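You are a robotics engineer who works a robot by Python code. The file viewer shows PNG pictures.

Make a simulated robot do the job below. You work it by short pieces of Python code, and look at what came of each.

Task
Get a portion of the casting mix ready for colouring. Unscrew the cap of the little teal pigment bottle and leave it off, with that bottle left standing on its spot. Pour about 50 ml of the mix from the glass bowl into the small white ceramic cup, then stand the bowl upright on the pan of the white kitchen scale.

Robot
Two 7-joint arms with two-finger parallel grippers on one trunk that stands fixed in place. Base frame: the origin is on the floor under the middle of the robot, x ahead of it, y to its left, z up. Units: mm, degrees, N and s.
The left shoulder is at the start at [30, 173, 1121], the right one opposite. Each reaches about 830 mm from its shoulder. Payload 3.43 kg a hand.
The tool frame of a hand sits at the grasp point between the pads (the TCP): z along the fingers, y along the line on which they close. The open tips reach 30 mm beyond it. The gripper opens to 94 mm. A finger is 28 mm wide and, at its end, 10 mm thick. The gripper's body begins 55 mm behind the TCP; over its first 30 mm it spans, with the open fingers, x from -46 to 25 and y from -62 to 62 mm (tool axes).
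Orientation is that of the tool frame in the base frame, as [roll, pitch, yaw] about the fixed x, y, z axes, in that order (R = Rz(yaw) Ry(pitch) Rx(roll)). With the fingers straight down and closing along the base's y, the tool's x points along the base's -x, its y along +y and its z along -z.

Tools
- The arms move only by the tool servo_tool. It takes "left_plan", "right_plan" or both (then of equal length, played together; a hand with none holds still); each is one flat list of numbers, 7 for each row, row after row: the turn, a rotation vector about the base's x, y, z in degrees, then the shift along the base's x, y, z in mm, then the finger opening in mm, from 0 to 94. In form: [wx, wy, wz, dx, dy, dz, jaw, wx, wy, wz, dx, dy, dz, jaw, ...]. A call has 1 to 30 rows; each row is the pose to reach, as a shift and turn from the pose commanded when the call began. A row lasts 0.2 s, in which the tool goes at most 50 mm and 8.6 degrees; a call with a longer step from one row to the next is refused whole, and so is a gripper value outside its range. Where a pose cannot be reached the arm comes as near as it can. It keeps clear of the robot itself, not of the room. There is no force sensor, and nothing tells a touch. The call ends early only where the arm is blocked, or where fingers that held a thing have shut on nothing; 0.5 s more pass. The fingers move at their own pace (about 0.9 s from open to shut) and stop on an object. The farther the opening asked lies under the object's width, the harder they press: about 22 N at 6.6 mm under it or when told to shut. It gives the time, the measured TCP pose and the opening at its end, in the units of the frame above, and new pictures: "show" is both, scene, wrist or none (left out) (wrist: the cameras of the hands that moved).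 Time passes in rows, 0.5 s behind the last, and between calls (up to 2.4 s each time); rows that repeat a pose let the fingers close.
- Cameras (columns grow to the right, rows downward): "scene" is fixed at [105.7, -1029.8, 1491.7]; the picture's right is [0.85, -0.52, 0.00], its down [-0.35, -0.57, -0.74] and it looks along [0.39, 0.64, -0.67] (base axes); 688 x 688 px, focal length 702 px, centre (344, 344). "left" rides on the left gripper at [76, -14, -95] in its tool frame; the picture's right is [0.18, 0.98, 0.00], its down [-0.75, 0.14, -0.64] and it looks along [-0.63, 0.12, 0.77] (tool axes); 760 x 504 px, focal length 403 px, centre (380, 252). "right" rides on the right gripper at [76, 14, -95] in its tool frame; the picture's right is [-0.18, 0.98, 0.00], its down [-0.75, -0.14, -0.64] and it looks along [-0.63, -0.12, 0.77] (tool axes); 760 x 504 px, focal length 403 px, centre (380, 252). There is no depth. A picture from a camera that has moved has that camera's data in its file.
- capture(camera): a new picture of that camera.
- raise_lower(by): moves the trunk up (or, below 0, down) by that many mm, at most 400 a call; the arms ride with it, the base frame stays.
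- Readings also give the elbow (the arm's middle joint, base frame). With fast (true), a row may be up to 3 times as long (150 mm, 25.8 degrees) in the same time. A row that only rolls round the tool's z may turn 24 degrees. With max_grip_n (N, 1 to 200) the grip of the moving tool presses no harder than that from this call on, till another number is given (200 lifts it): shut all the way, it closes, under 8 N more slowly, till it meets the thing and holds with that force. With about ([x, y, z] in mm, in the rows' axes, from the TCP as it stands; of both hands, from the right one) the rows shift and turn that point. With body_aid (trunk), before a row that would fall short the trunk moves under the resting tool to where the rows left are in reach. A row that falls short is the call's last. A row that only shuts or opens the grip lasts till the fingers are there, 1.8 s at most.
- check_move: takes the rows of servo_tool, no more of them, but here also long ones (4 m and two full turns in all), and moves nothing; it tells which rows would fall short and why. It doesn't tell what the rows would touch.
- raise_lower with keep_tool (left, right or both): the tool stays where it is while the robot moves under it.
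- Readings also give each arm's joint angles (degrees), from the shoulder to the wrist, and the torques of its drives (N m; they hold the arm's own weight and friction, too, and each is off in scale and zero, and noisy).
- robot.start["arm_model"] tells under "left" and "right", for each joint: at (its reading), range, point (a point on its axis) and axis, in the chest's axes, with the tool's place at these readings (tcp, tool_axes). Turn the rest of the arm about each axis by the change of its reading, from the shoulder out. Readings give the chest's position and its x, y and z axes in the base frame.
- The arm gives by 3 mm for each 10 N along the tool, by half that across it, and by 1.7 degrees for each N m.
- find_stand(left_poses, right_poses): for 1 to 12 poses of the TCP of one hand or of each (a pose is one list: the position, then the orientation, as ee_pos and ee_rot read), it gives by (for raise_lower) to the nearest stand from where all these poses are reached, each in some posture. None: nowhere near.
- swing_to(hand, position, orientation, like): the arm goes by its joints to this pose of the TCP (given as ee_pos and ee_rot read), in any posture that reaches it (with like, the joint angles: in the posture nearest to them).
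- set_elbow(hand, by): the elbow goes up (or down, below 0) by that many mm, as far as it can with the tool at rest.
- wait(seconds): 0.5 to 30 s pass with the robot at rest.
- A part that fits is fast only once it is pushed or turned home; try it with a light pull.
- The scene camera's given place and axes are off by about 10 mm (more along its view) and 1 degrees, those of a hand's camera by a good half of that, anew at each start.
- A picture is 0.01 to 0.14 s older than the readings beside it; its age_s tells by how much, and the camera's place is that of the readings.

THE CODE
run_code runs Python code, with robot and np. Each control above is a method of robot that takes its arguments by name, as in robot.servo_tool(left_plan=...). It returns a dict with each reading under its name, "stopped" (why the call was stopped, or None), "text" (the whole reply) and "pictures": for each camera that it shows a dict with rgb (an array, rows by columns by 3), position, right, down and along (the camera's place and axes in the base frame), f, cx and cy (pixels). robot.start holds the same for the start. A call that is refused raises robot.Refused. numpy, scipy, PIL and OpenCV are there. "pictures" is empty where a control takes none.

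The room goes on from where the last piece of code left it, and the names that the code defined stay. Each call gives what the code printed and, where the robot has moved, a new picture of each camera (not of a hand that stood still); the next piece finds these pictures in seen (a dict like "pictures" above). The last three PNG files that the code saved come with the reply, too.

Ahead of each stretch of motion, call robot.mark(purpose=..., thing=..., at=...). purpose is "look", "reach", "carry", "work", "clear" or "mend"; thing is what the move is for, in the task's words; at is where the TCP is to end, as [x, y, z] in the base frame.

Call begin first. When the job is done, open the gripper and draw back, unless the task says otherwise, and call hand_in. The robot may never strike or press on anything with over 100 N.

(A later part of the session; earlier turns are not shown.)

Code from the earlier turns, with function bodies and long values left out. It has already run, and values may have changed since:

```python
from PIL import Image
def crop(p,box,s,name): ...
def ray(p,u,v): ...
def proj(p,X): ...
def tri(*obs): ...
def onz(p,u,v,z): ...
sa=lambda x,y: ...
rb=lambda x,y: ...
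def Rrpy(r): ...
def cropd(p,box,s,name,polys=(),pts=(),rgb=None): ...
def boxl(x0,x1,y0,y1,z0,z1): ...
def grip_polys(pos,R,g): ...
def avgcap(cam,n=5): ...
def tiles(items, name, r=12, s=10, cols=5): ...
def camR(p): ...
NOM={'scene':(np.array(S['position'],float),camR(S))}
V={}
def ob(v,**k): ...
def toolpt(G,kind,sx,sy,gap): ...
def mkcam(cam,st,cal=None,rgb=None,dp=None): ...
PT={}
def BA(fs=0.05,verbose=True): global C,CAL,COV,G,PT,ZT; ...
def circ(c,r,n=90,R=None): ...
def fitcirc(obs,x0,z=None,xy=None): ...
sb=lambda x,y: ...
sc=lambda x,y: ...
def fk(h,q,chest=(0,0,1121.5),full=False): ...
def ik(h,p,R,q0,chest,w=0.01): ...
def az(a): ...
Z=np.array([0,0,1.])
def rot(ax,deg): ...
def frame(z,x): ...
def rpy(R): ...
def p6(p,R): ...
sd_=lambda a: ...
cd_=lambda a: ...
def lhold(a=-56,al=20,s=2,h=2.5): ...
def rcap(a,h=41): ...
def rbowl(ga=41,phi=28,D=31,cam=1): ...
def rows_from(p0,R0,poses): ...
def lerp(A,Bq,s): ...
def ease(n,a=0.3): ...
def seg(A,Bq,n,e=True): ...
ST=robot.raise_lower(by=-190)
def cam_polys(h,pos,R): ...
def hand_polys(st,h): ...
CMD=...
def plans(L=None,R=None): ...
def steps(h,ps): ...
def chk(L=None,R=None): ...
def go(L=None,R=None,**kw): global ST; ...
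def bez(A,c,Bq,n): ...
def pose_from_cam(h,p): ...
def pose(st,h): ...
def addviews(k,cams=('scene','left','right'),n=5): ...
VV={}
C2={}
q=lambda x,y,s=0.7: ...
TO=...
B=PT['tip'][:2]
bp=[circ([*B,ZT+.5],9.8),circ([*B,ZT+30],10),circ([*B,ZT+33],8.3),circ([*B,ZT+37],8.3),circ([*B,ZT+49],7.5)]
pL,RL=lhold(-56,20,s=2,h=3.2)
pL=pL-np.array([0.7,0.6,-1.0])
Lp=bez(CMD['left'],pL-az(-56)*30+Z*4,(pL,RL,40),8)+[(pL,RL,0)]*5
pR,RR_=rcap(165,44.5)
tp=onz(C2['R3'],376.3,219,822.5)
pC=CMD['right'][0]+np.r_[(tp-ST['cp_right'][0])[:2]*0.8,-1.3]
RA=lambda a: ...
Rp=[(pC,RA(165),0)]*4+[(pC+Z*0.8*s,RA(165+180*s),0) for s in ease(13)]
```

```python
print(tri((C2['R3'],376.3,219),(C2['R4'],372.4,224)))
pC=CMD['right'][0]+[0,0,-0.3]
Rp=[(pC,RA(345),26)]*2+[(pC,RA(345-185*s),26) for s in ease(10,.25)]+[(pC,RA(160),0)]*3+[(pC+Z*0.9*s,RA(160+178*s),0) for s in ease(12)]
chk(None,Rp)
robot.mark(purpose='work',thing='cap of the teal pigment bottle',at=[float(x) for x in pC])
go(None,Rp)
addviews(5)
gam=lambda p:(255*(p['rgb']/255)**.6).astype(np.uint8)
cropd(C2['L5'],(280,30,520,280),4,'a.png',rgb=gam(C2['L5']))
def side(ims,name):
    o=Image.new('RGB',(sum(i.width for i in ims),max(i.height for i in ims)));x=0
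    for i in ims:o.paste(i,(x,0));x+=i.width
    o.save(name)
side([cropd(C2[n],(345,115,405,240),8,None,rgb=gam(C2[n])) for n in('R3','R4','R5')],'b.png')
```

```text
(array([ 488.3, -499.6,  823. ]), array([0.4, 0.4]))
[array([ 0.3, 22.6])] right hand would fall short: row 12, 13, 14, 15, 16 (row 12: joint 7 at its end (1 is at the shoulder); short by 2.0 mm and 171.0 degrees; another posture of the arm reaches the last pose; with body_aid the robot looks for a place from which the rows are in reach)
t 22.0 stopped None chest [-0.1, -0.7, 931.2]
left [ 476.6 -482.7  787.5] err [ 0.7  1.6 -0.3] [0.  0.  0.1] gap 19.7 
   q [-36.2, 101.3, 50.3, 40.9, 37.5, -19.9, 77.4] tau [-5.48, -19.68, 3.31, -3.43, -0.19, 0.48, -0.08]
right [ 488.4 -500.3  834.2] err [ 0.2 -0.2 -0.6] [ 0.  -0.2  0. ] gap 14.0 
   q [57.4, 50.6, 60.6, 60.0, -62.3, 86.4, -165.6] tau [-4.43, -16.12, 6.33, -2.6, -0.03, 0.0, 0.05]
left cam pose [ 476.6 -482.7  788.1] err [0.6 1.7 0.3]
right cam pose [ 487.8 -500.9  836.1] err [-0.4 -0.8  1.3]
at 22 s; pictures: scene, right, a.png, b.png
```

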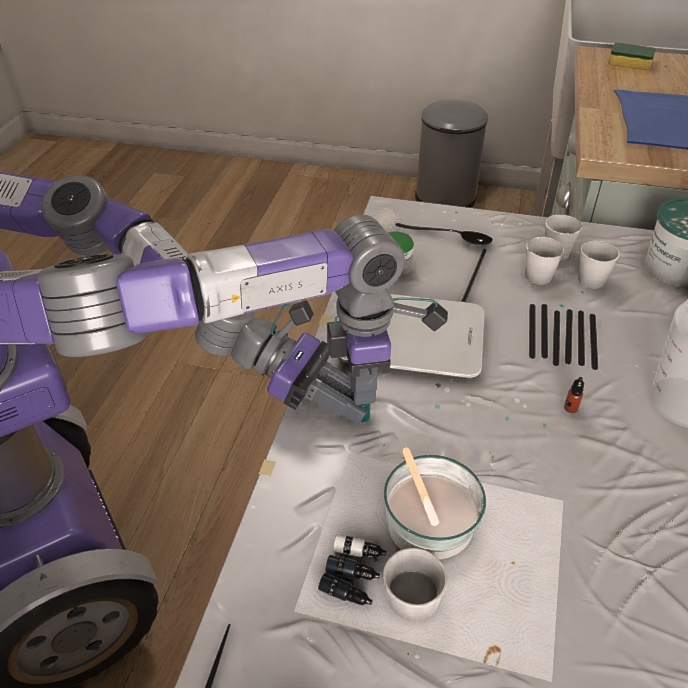

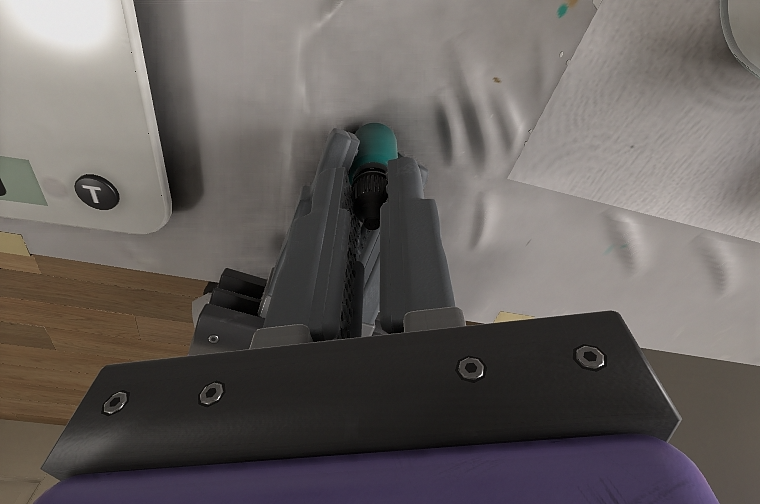

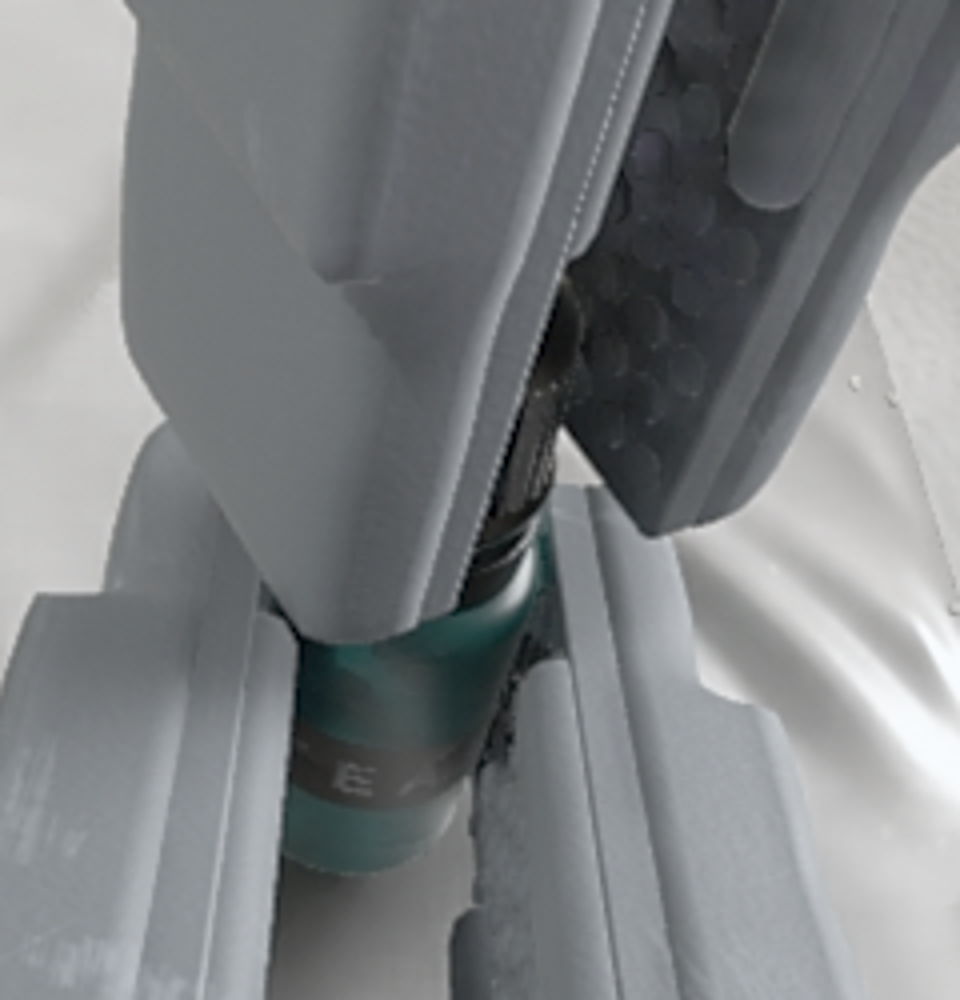

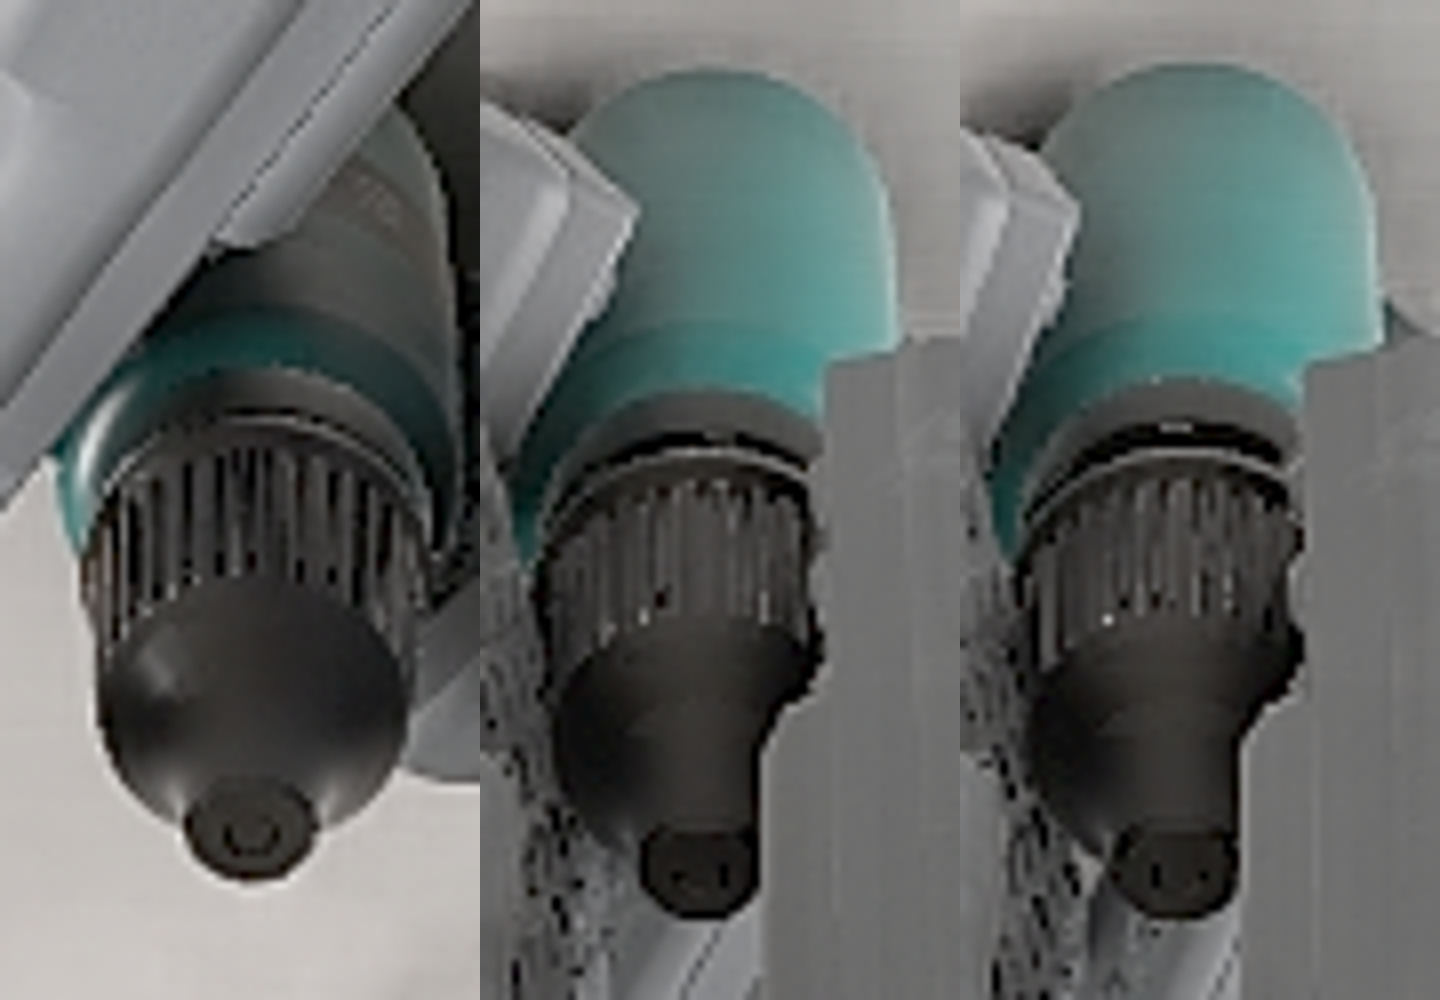

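```python
pC5=CMD['right'][0].copy()
robot.mark(purpose='work',thing='cap of the teal pigment bottle',at=[float(x) for x in pC5+Z*3])
go(None,[(pC5+Z*1.5,RA(338),0),(pC5+Z*3,RA(338),0)])
addviews(6)
side([cropd(C2[n],(330,70,450,270),5,None,rgb=gam(C2[n])) for n in('L5','L6')],'a.png')
side([cropd(C2[n],(345,110,405,240),8,None,rgb=gam(C2[n])) for n in('R5','R6')],'b.png')
```

```text
t 22.6 stopped None chest [-0.1, -0.7, 931.2]
left [ 475.5 -483.4  788.8] err [-0.4  0.9  1. ] [-0.1 -0.1  0. ] gap 19.7 
   q [-36.2, 101.3, 50.4, 41.0, 37.3, -19.9, 77.5] tau [-4.27, -18.59, 2.87, -2.3, -0.13, 0.21, 0.0]
right [ 488.  -500.6  835.5] err [-0.2 -0.5 -2.3] [ 0.  -0.2 -0.1] gap 14.0 
   q [57.4, 50.5, 60.6, 59.9, -62.2, 86.5, -165.6] tau [-5.11, -17.79, 6.76, -3.06, 0.01, 0.1, 0.06]
left cam pose [ 477.5 -484.5  789.6] err [ 1.6 -0.2  1.8]
right cam pose [ 489.4 -500.8  836.6] err [ 1.2 -0.7 -1.2]
at 23 s; pictures: scene, a.png, b.png
```

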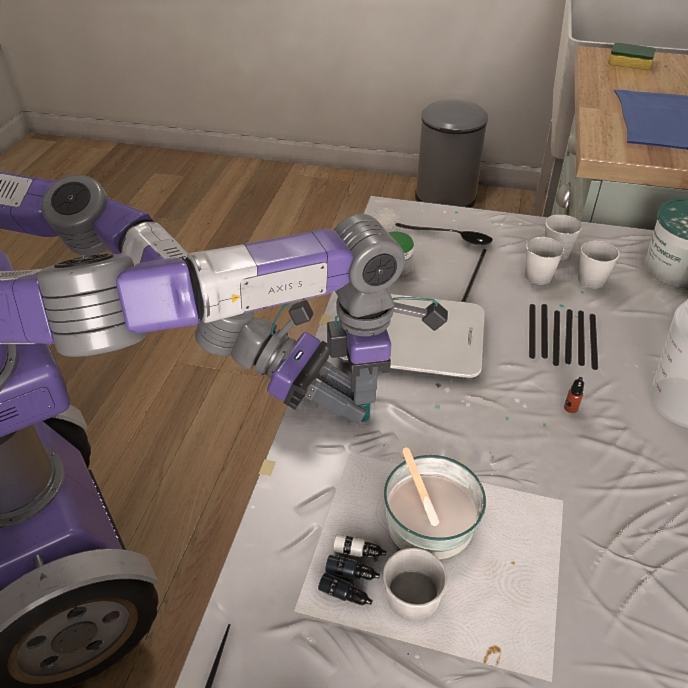

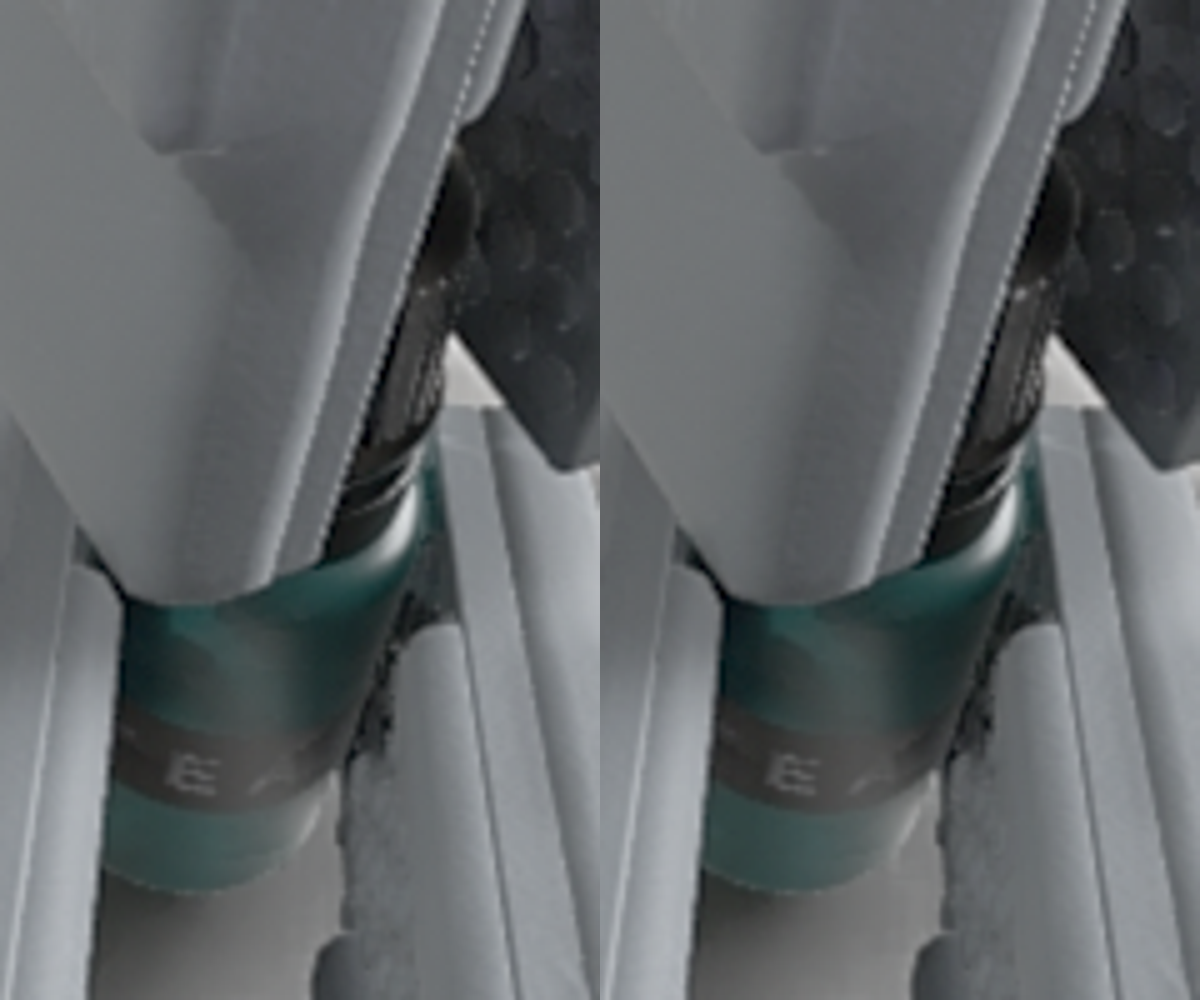

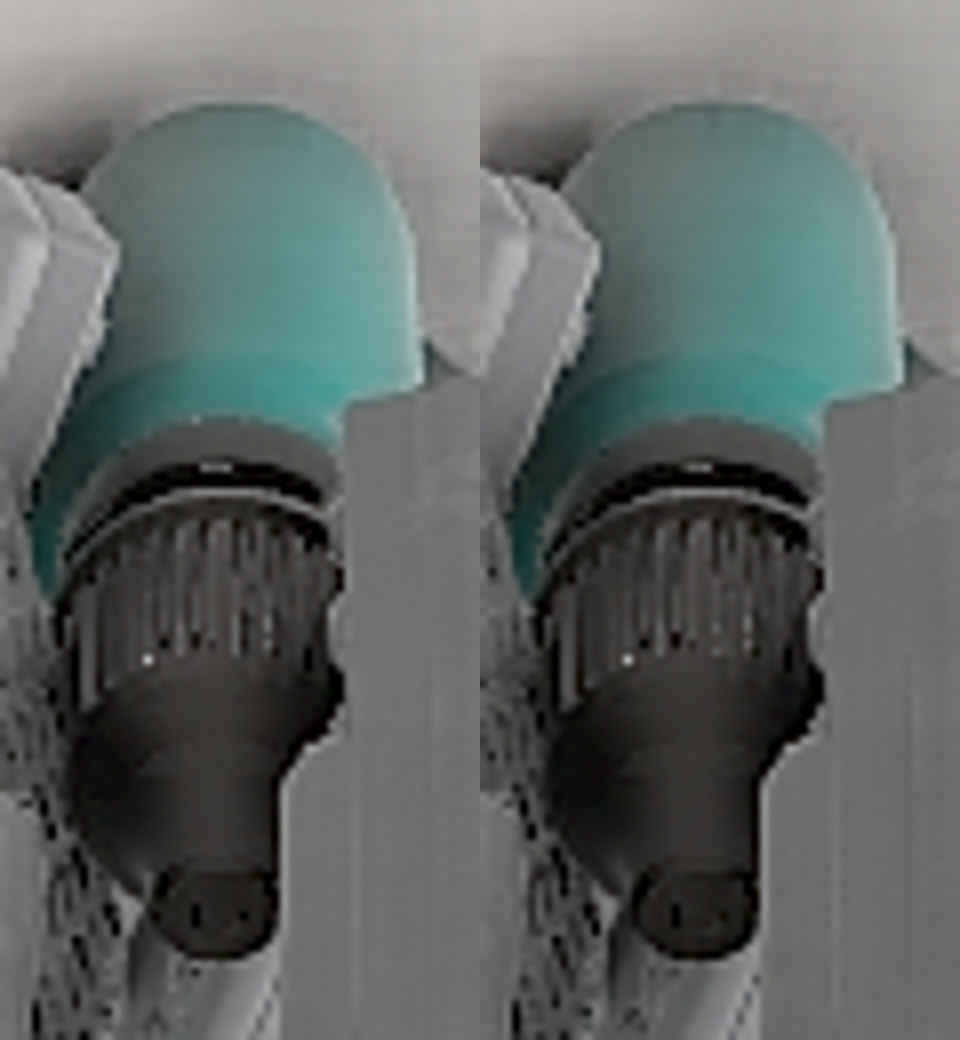

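```python
def stroke(p):
    return [(p,RA(338),0)]+[(p,RA(338),26)]*2+[(p,RA(338-178*s),26) for s in ease(10,.25)]+[(p,RA(160),0)]*2+[(p+Z*(0.9*s+2.5*s**4),RA(160+178*s),0) for s in ease(12)]
Rp=stroke(pC5);chk(None,Rp)
robot.mark(purpose='work',thing='cap of the teal pigment bottle',at=[float(x) for x in Rp[-1][0]])
go(None,Rp)
addviews(7)
side([cropd(C2[n],(330,70,450,270),5,None,rgb=gam(C2[n])) for n in('L6','L7')],'a.png')
side([cropd(C2[n],(345,110,405,240),8,None,rgb=gam(C2[n])) for n in('R6','R7')],'b.png')
```

```text
[array([ 3. , 21.7])] every row is in reach
t 29.6 stopped None chest [-0.2, -0.7, 931.5]
left [ 475.2 -483.5  788.6] err [-0.7  0.8  0.8] [-0.  -0.1  0.1] gap 19.7 
   q [-36.1, 101.3, 50.4, 41.0, 37.0, -20.0, 77.6] tau [-4.24, -18.23, 2.92, -3.33, -0.07, 0.17, -0.04]
right [ 488.2 -501.4  837.1] err [ 0.  -1.3 -1.1] [-0.2 -0.1  0.3] gap 14.1 
   q [57.3, 50.5, 60.6, 59.8, -62.3, 86.6, -166.1] tau [-4.46, -17.84, 6.79, -2.68, 0.11, 0.28, 0.09]
left cam pose [ 477.1 -484.7  789.4] err [ 1.2 -0.3  1.6]
right cam pose [ 487.9 -501.1  835.8] err [-0.3 -1.  -2.4]
at 30 s; pictures: scene, a.png, b.png
```

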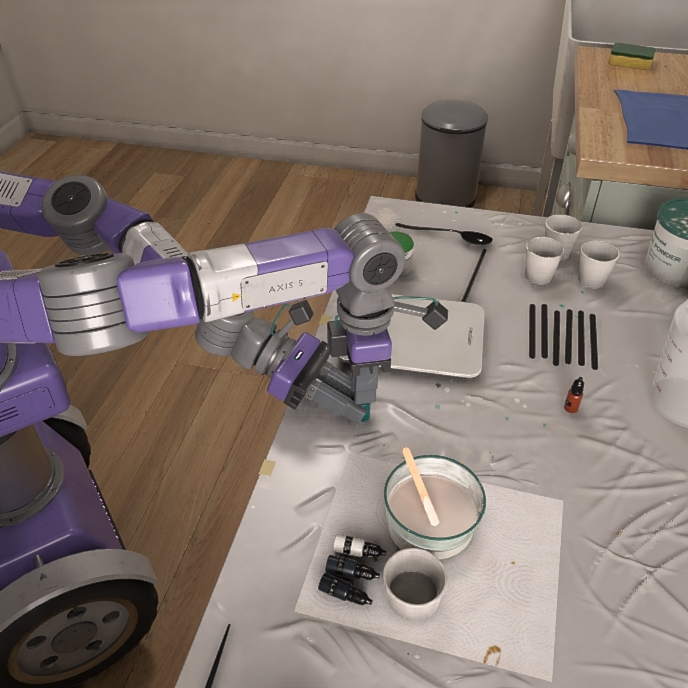

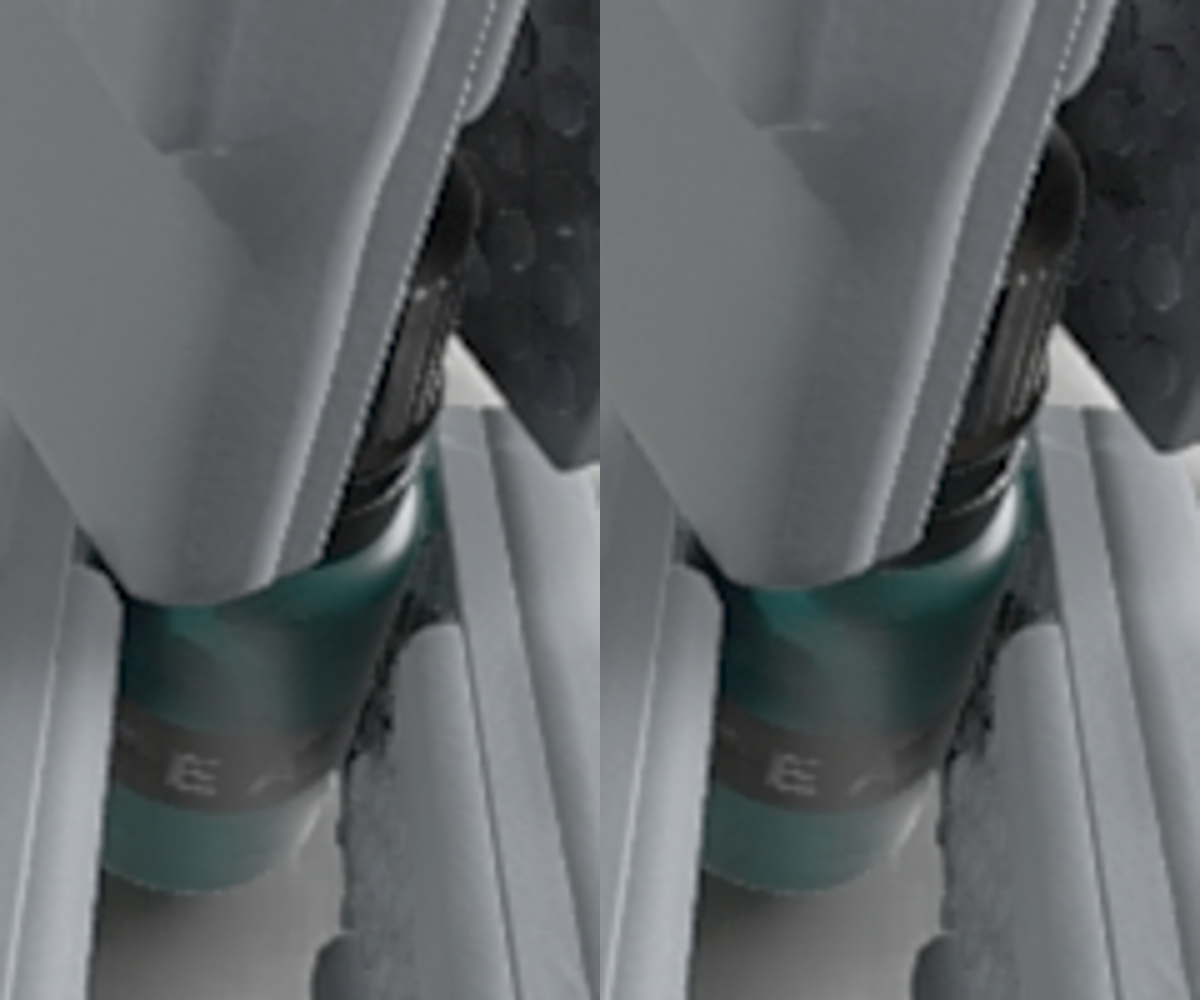

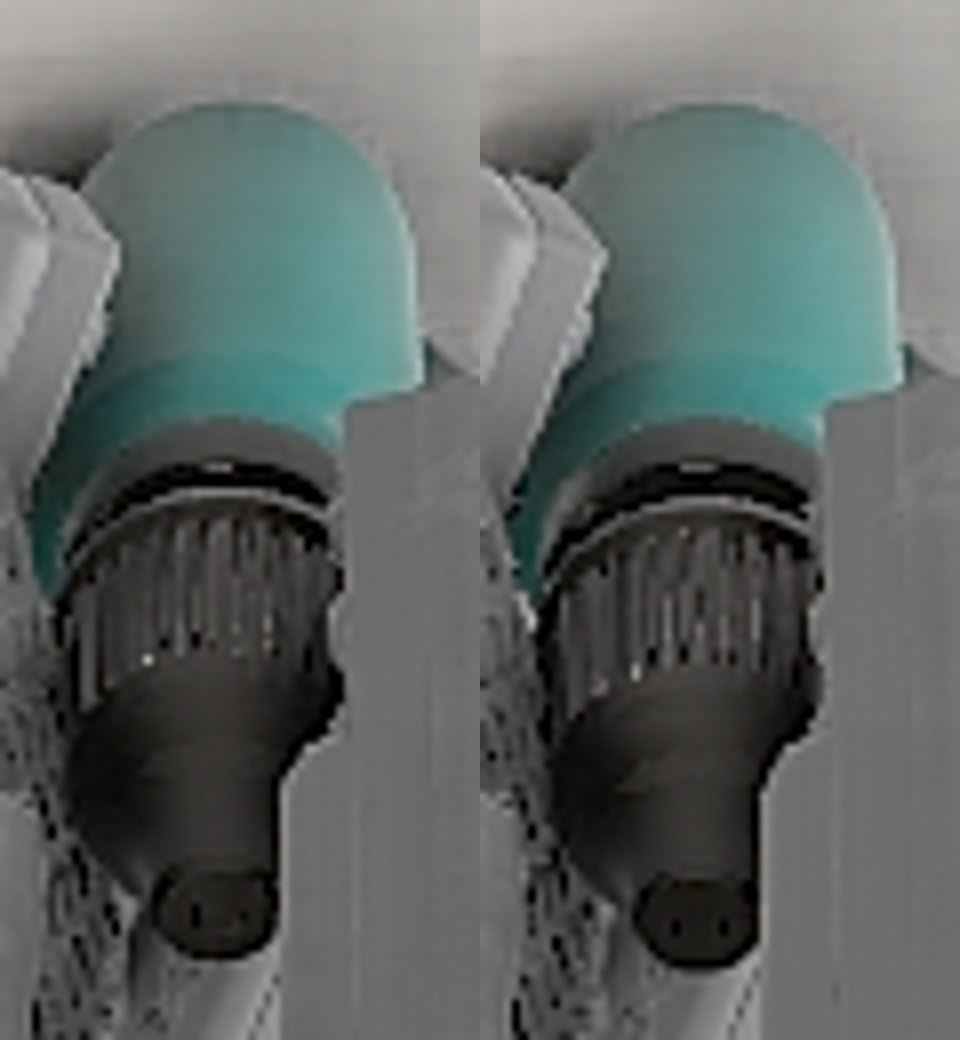

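```python
Rp=stroke(pC5+Z*0.7)
robot.mark(purpose='work',thing='cap of the teal pigment bottle',at=[float(x) for x in Rp[-1][0]])
go(None,Rp)
addviews(8)
side([cropd(C2[n],(330,70,450,270),5,None,rgb=gam(C2[n])) for n in('L7','L8')],'a.png')
side([cropd(C2[n],(345,110,405,240),8,None,rgb=gam(C2[n])) for n in('R7','R8')],'b.png')
```

```text
t 36.2 stopped None chest [-0.1, 0.3, 930.1]
left [ 476.6 -483.7  787.5] err [ 0.7  0.6 -0.3] [ 0.1 -0.1  0.2] gap 19.7 
   q [-36.2, 101.3, 50.3, 41.0, 37.5, -19.9, 77.3] tau [-4.67, -20.01, 3.23, -3.69, -0.1, 0.37, -0.04]
right [ 488.6 -500.1  837.6] err [ 0.4 -0.  -1.3] [-0.1  0.   0. ] gap 14.1 
   q [57.1, 50.4, 60.3, 59.5, -61.8, 86.7, -166.1] tau [-4.11, -15.98, 6.13, -3.17, -0.03, 0.24, 0.06]
left cam pose [ 476.  -483.   788.5] err [0.1 1.4 0.7]
right cam pose [ 489.8 -501.7  837.1] err [ 1.7 -1.6 -1.7]
at 36 s; pictures: scene, a.png, b.png
```

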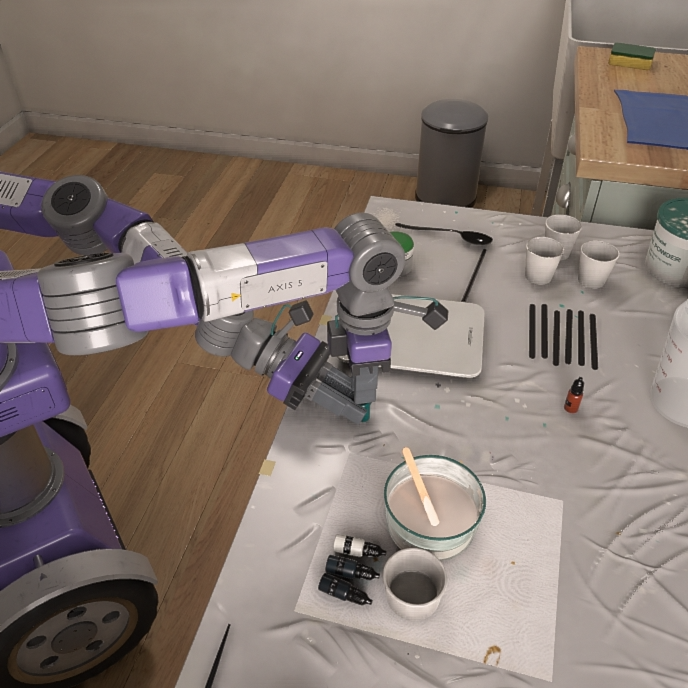

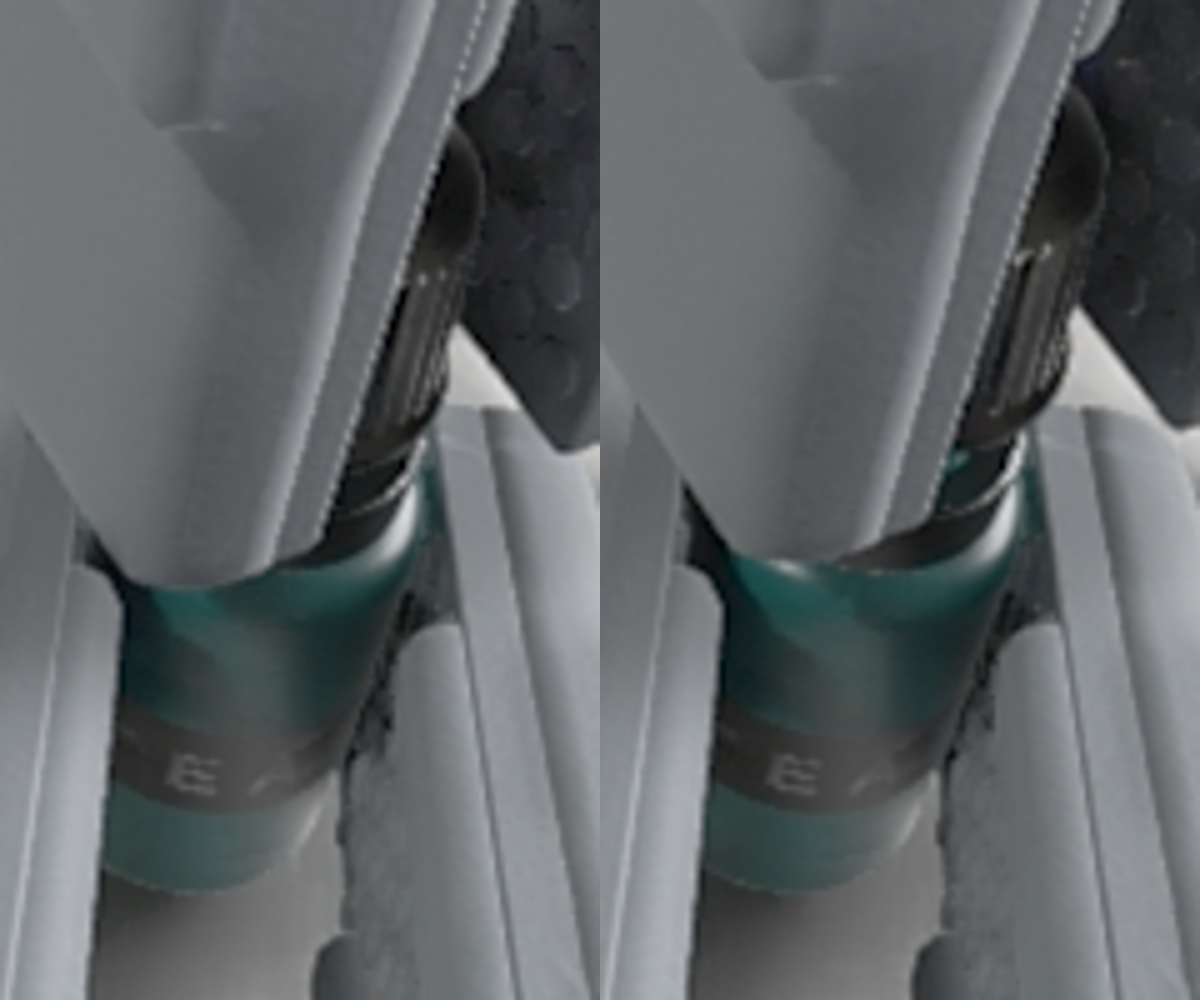

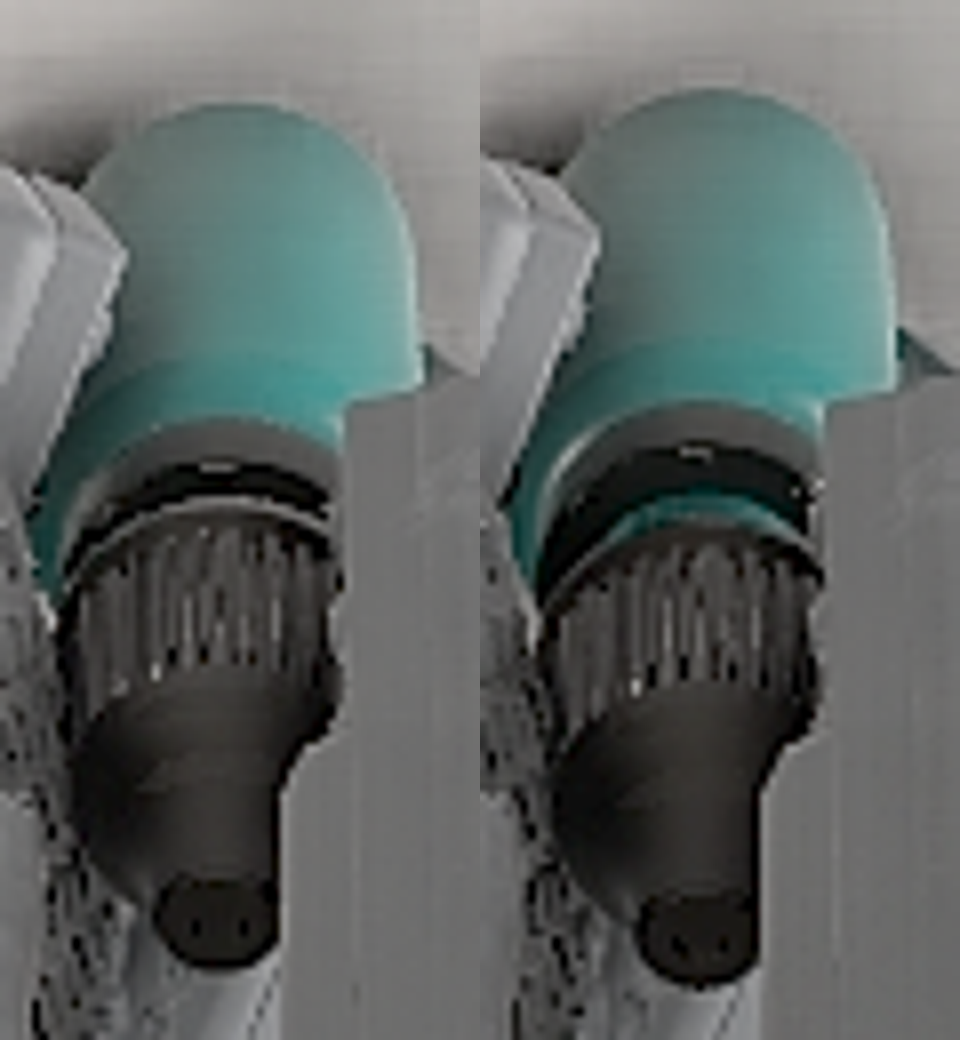

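```python
A=CMD['right'];up=(A[0]+Z*28,A[1],0)
spot=np.array([548,-537,ZT+34.1])
Rp=[lerp(A,up,s) for s in(.08,.22,.44,.7,1)]
E=(spot+Z*10,RA(322),0)
def bez3(A,c1,c2,Bq,ss):
    out=[]
    for s in ss:
        q=lerp(A,Bq,s);out.append(((1-s)**3*A[0]+3*s*(1-s)**2*np.array(c1)+3*s*s*(1-s)*np.array(c2)+s**3*Bq[0],q[1],q[2]))
    return out
Rp+=bez3(up,up[0]+Z*25,E[0]+Z*85,E,[.12,.25,.38,.51,.63,.74,.83,.91,.97,1])
print(np.array([r[0] for r in Rp]));chk(None,Rp)
robot.mark(purpose='carry',thing='cap of the teal pigment bottle',at=[float(x) for x in spot])
go(None,Rp)
addviews(9)
t9,R9=pose(ST,'right')
cp=[circ(t9-Z*34.1,8.3),circ(t9-Z*10.6,2.7)]
cropd(C2['L9'],(130,0,480,270),3.5,'a.png',cp+hand_polys(ST,'right')[:2],rgb=gam(C2['L9']))
cropd(C2['R9'],(330,130,420,250),8,'b.png',cp,rgb=gam(C2['R9']))
cropd(C2['S9'],(340,350,460,450),8,'c.png',cp)
```

```text
[[ 488.2 -500.1  841.1]
 [ 488.2 -500.1  845. ]
 [ 488.2 -500.1  851.2]
 [ 488.2 -500.1  858.5]
 [ 488.2 -500.1  866.9]
 [ 490.5 -501.6  874.6]
 [ 497.5 -505.9  879.6]
 [ 507.5 -512.   880.4]
 [ 519.  -519.1  876.3]
 [ 529.5 -525.6  867.6]
 [ 538.  -530.8  854.8]
 [ 543.4 -534.2  840.8]
 [ 546.6 -536.2  825.3]
 [ 547.8 -536.9  811.7]
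 [ 548.  -537.   804.3]]
[array([16.2,  2.1])] right hand would fall short: row 10, 11, 12, 13, 14, 15 (row 10: joint 7 at its end (1 is at the shoulder); short by 7.0 mm and 1.0 degrees; no clear posture reaches the last pose from here; it does with the tool turned by [4.0, -30.0, 0.0] degrees about the base axes; with body_aid the robot looks for a place from which the rows are in reach)
t 38.6 stopped None chest [-0.8, 0.6, 931.9]
left [ 476.6 -483.7  787.5] err [ 0.7  0.6 -0.3] [ 0.  -0.1  0.1] gap 19.7 
   q [-36.2, 101.4, 50.3, 40.8, 37.5, -19.9, 77.3] tau [-4.89, -19.51, 3.51, -3.3, -0.33, 0.3, 0.01]
right [ 523.2 -523.2  870.7] err [-24.8  13.8  66.4] [ 0.2 -0.   6.9] gap 14.4 
   q [40.2, 60.8, 64.6, 22.4, -75.0, 100.7, -172.6] tau [-5.21, -18.24, 2.87, -1.06, 0.04, -0.08, 0.13]
left cam pose [ 476.1 -482.9  788.5] err [0.2 1.5 0.7]
right cam pose [ 524.  -522.2  871.3] err [-24.   14.8  67.1]
at 39 s; pictures: scene, right, a.png, b.png, c.png
```

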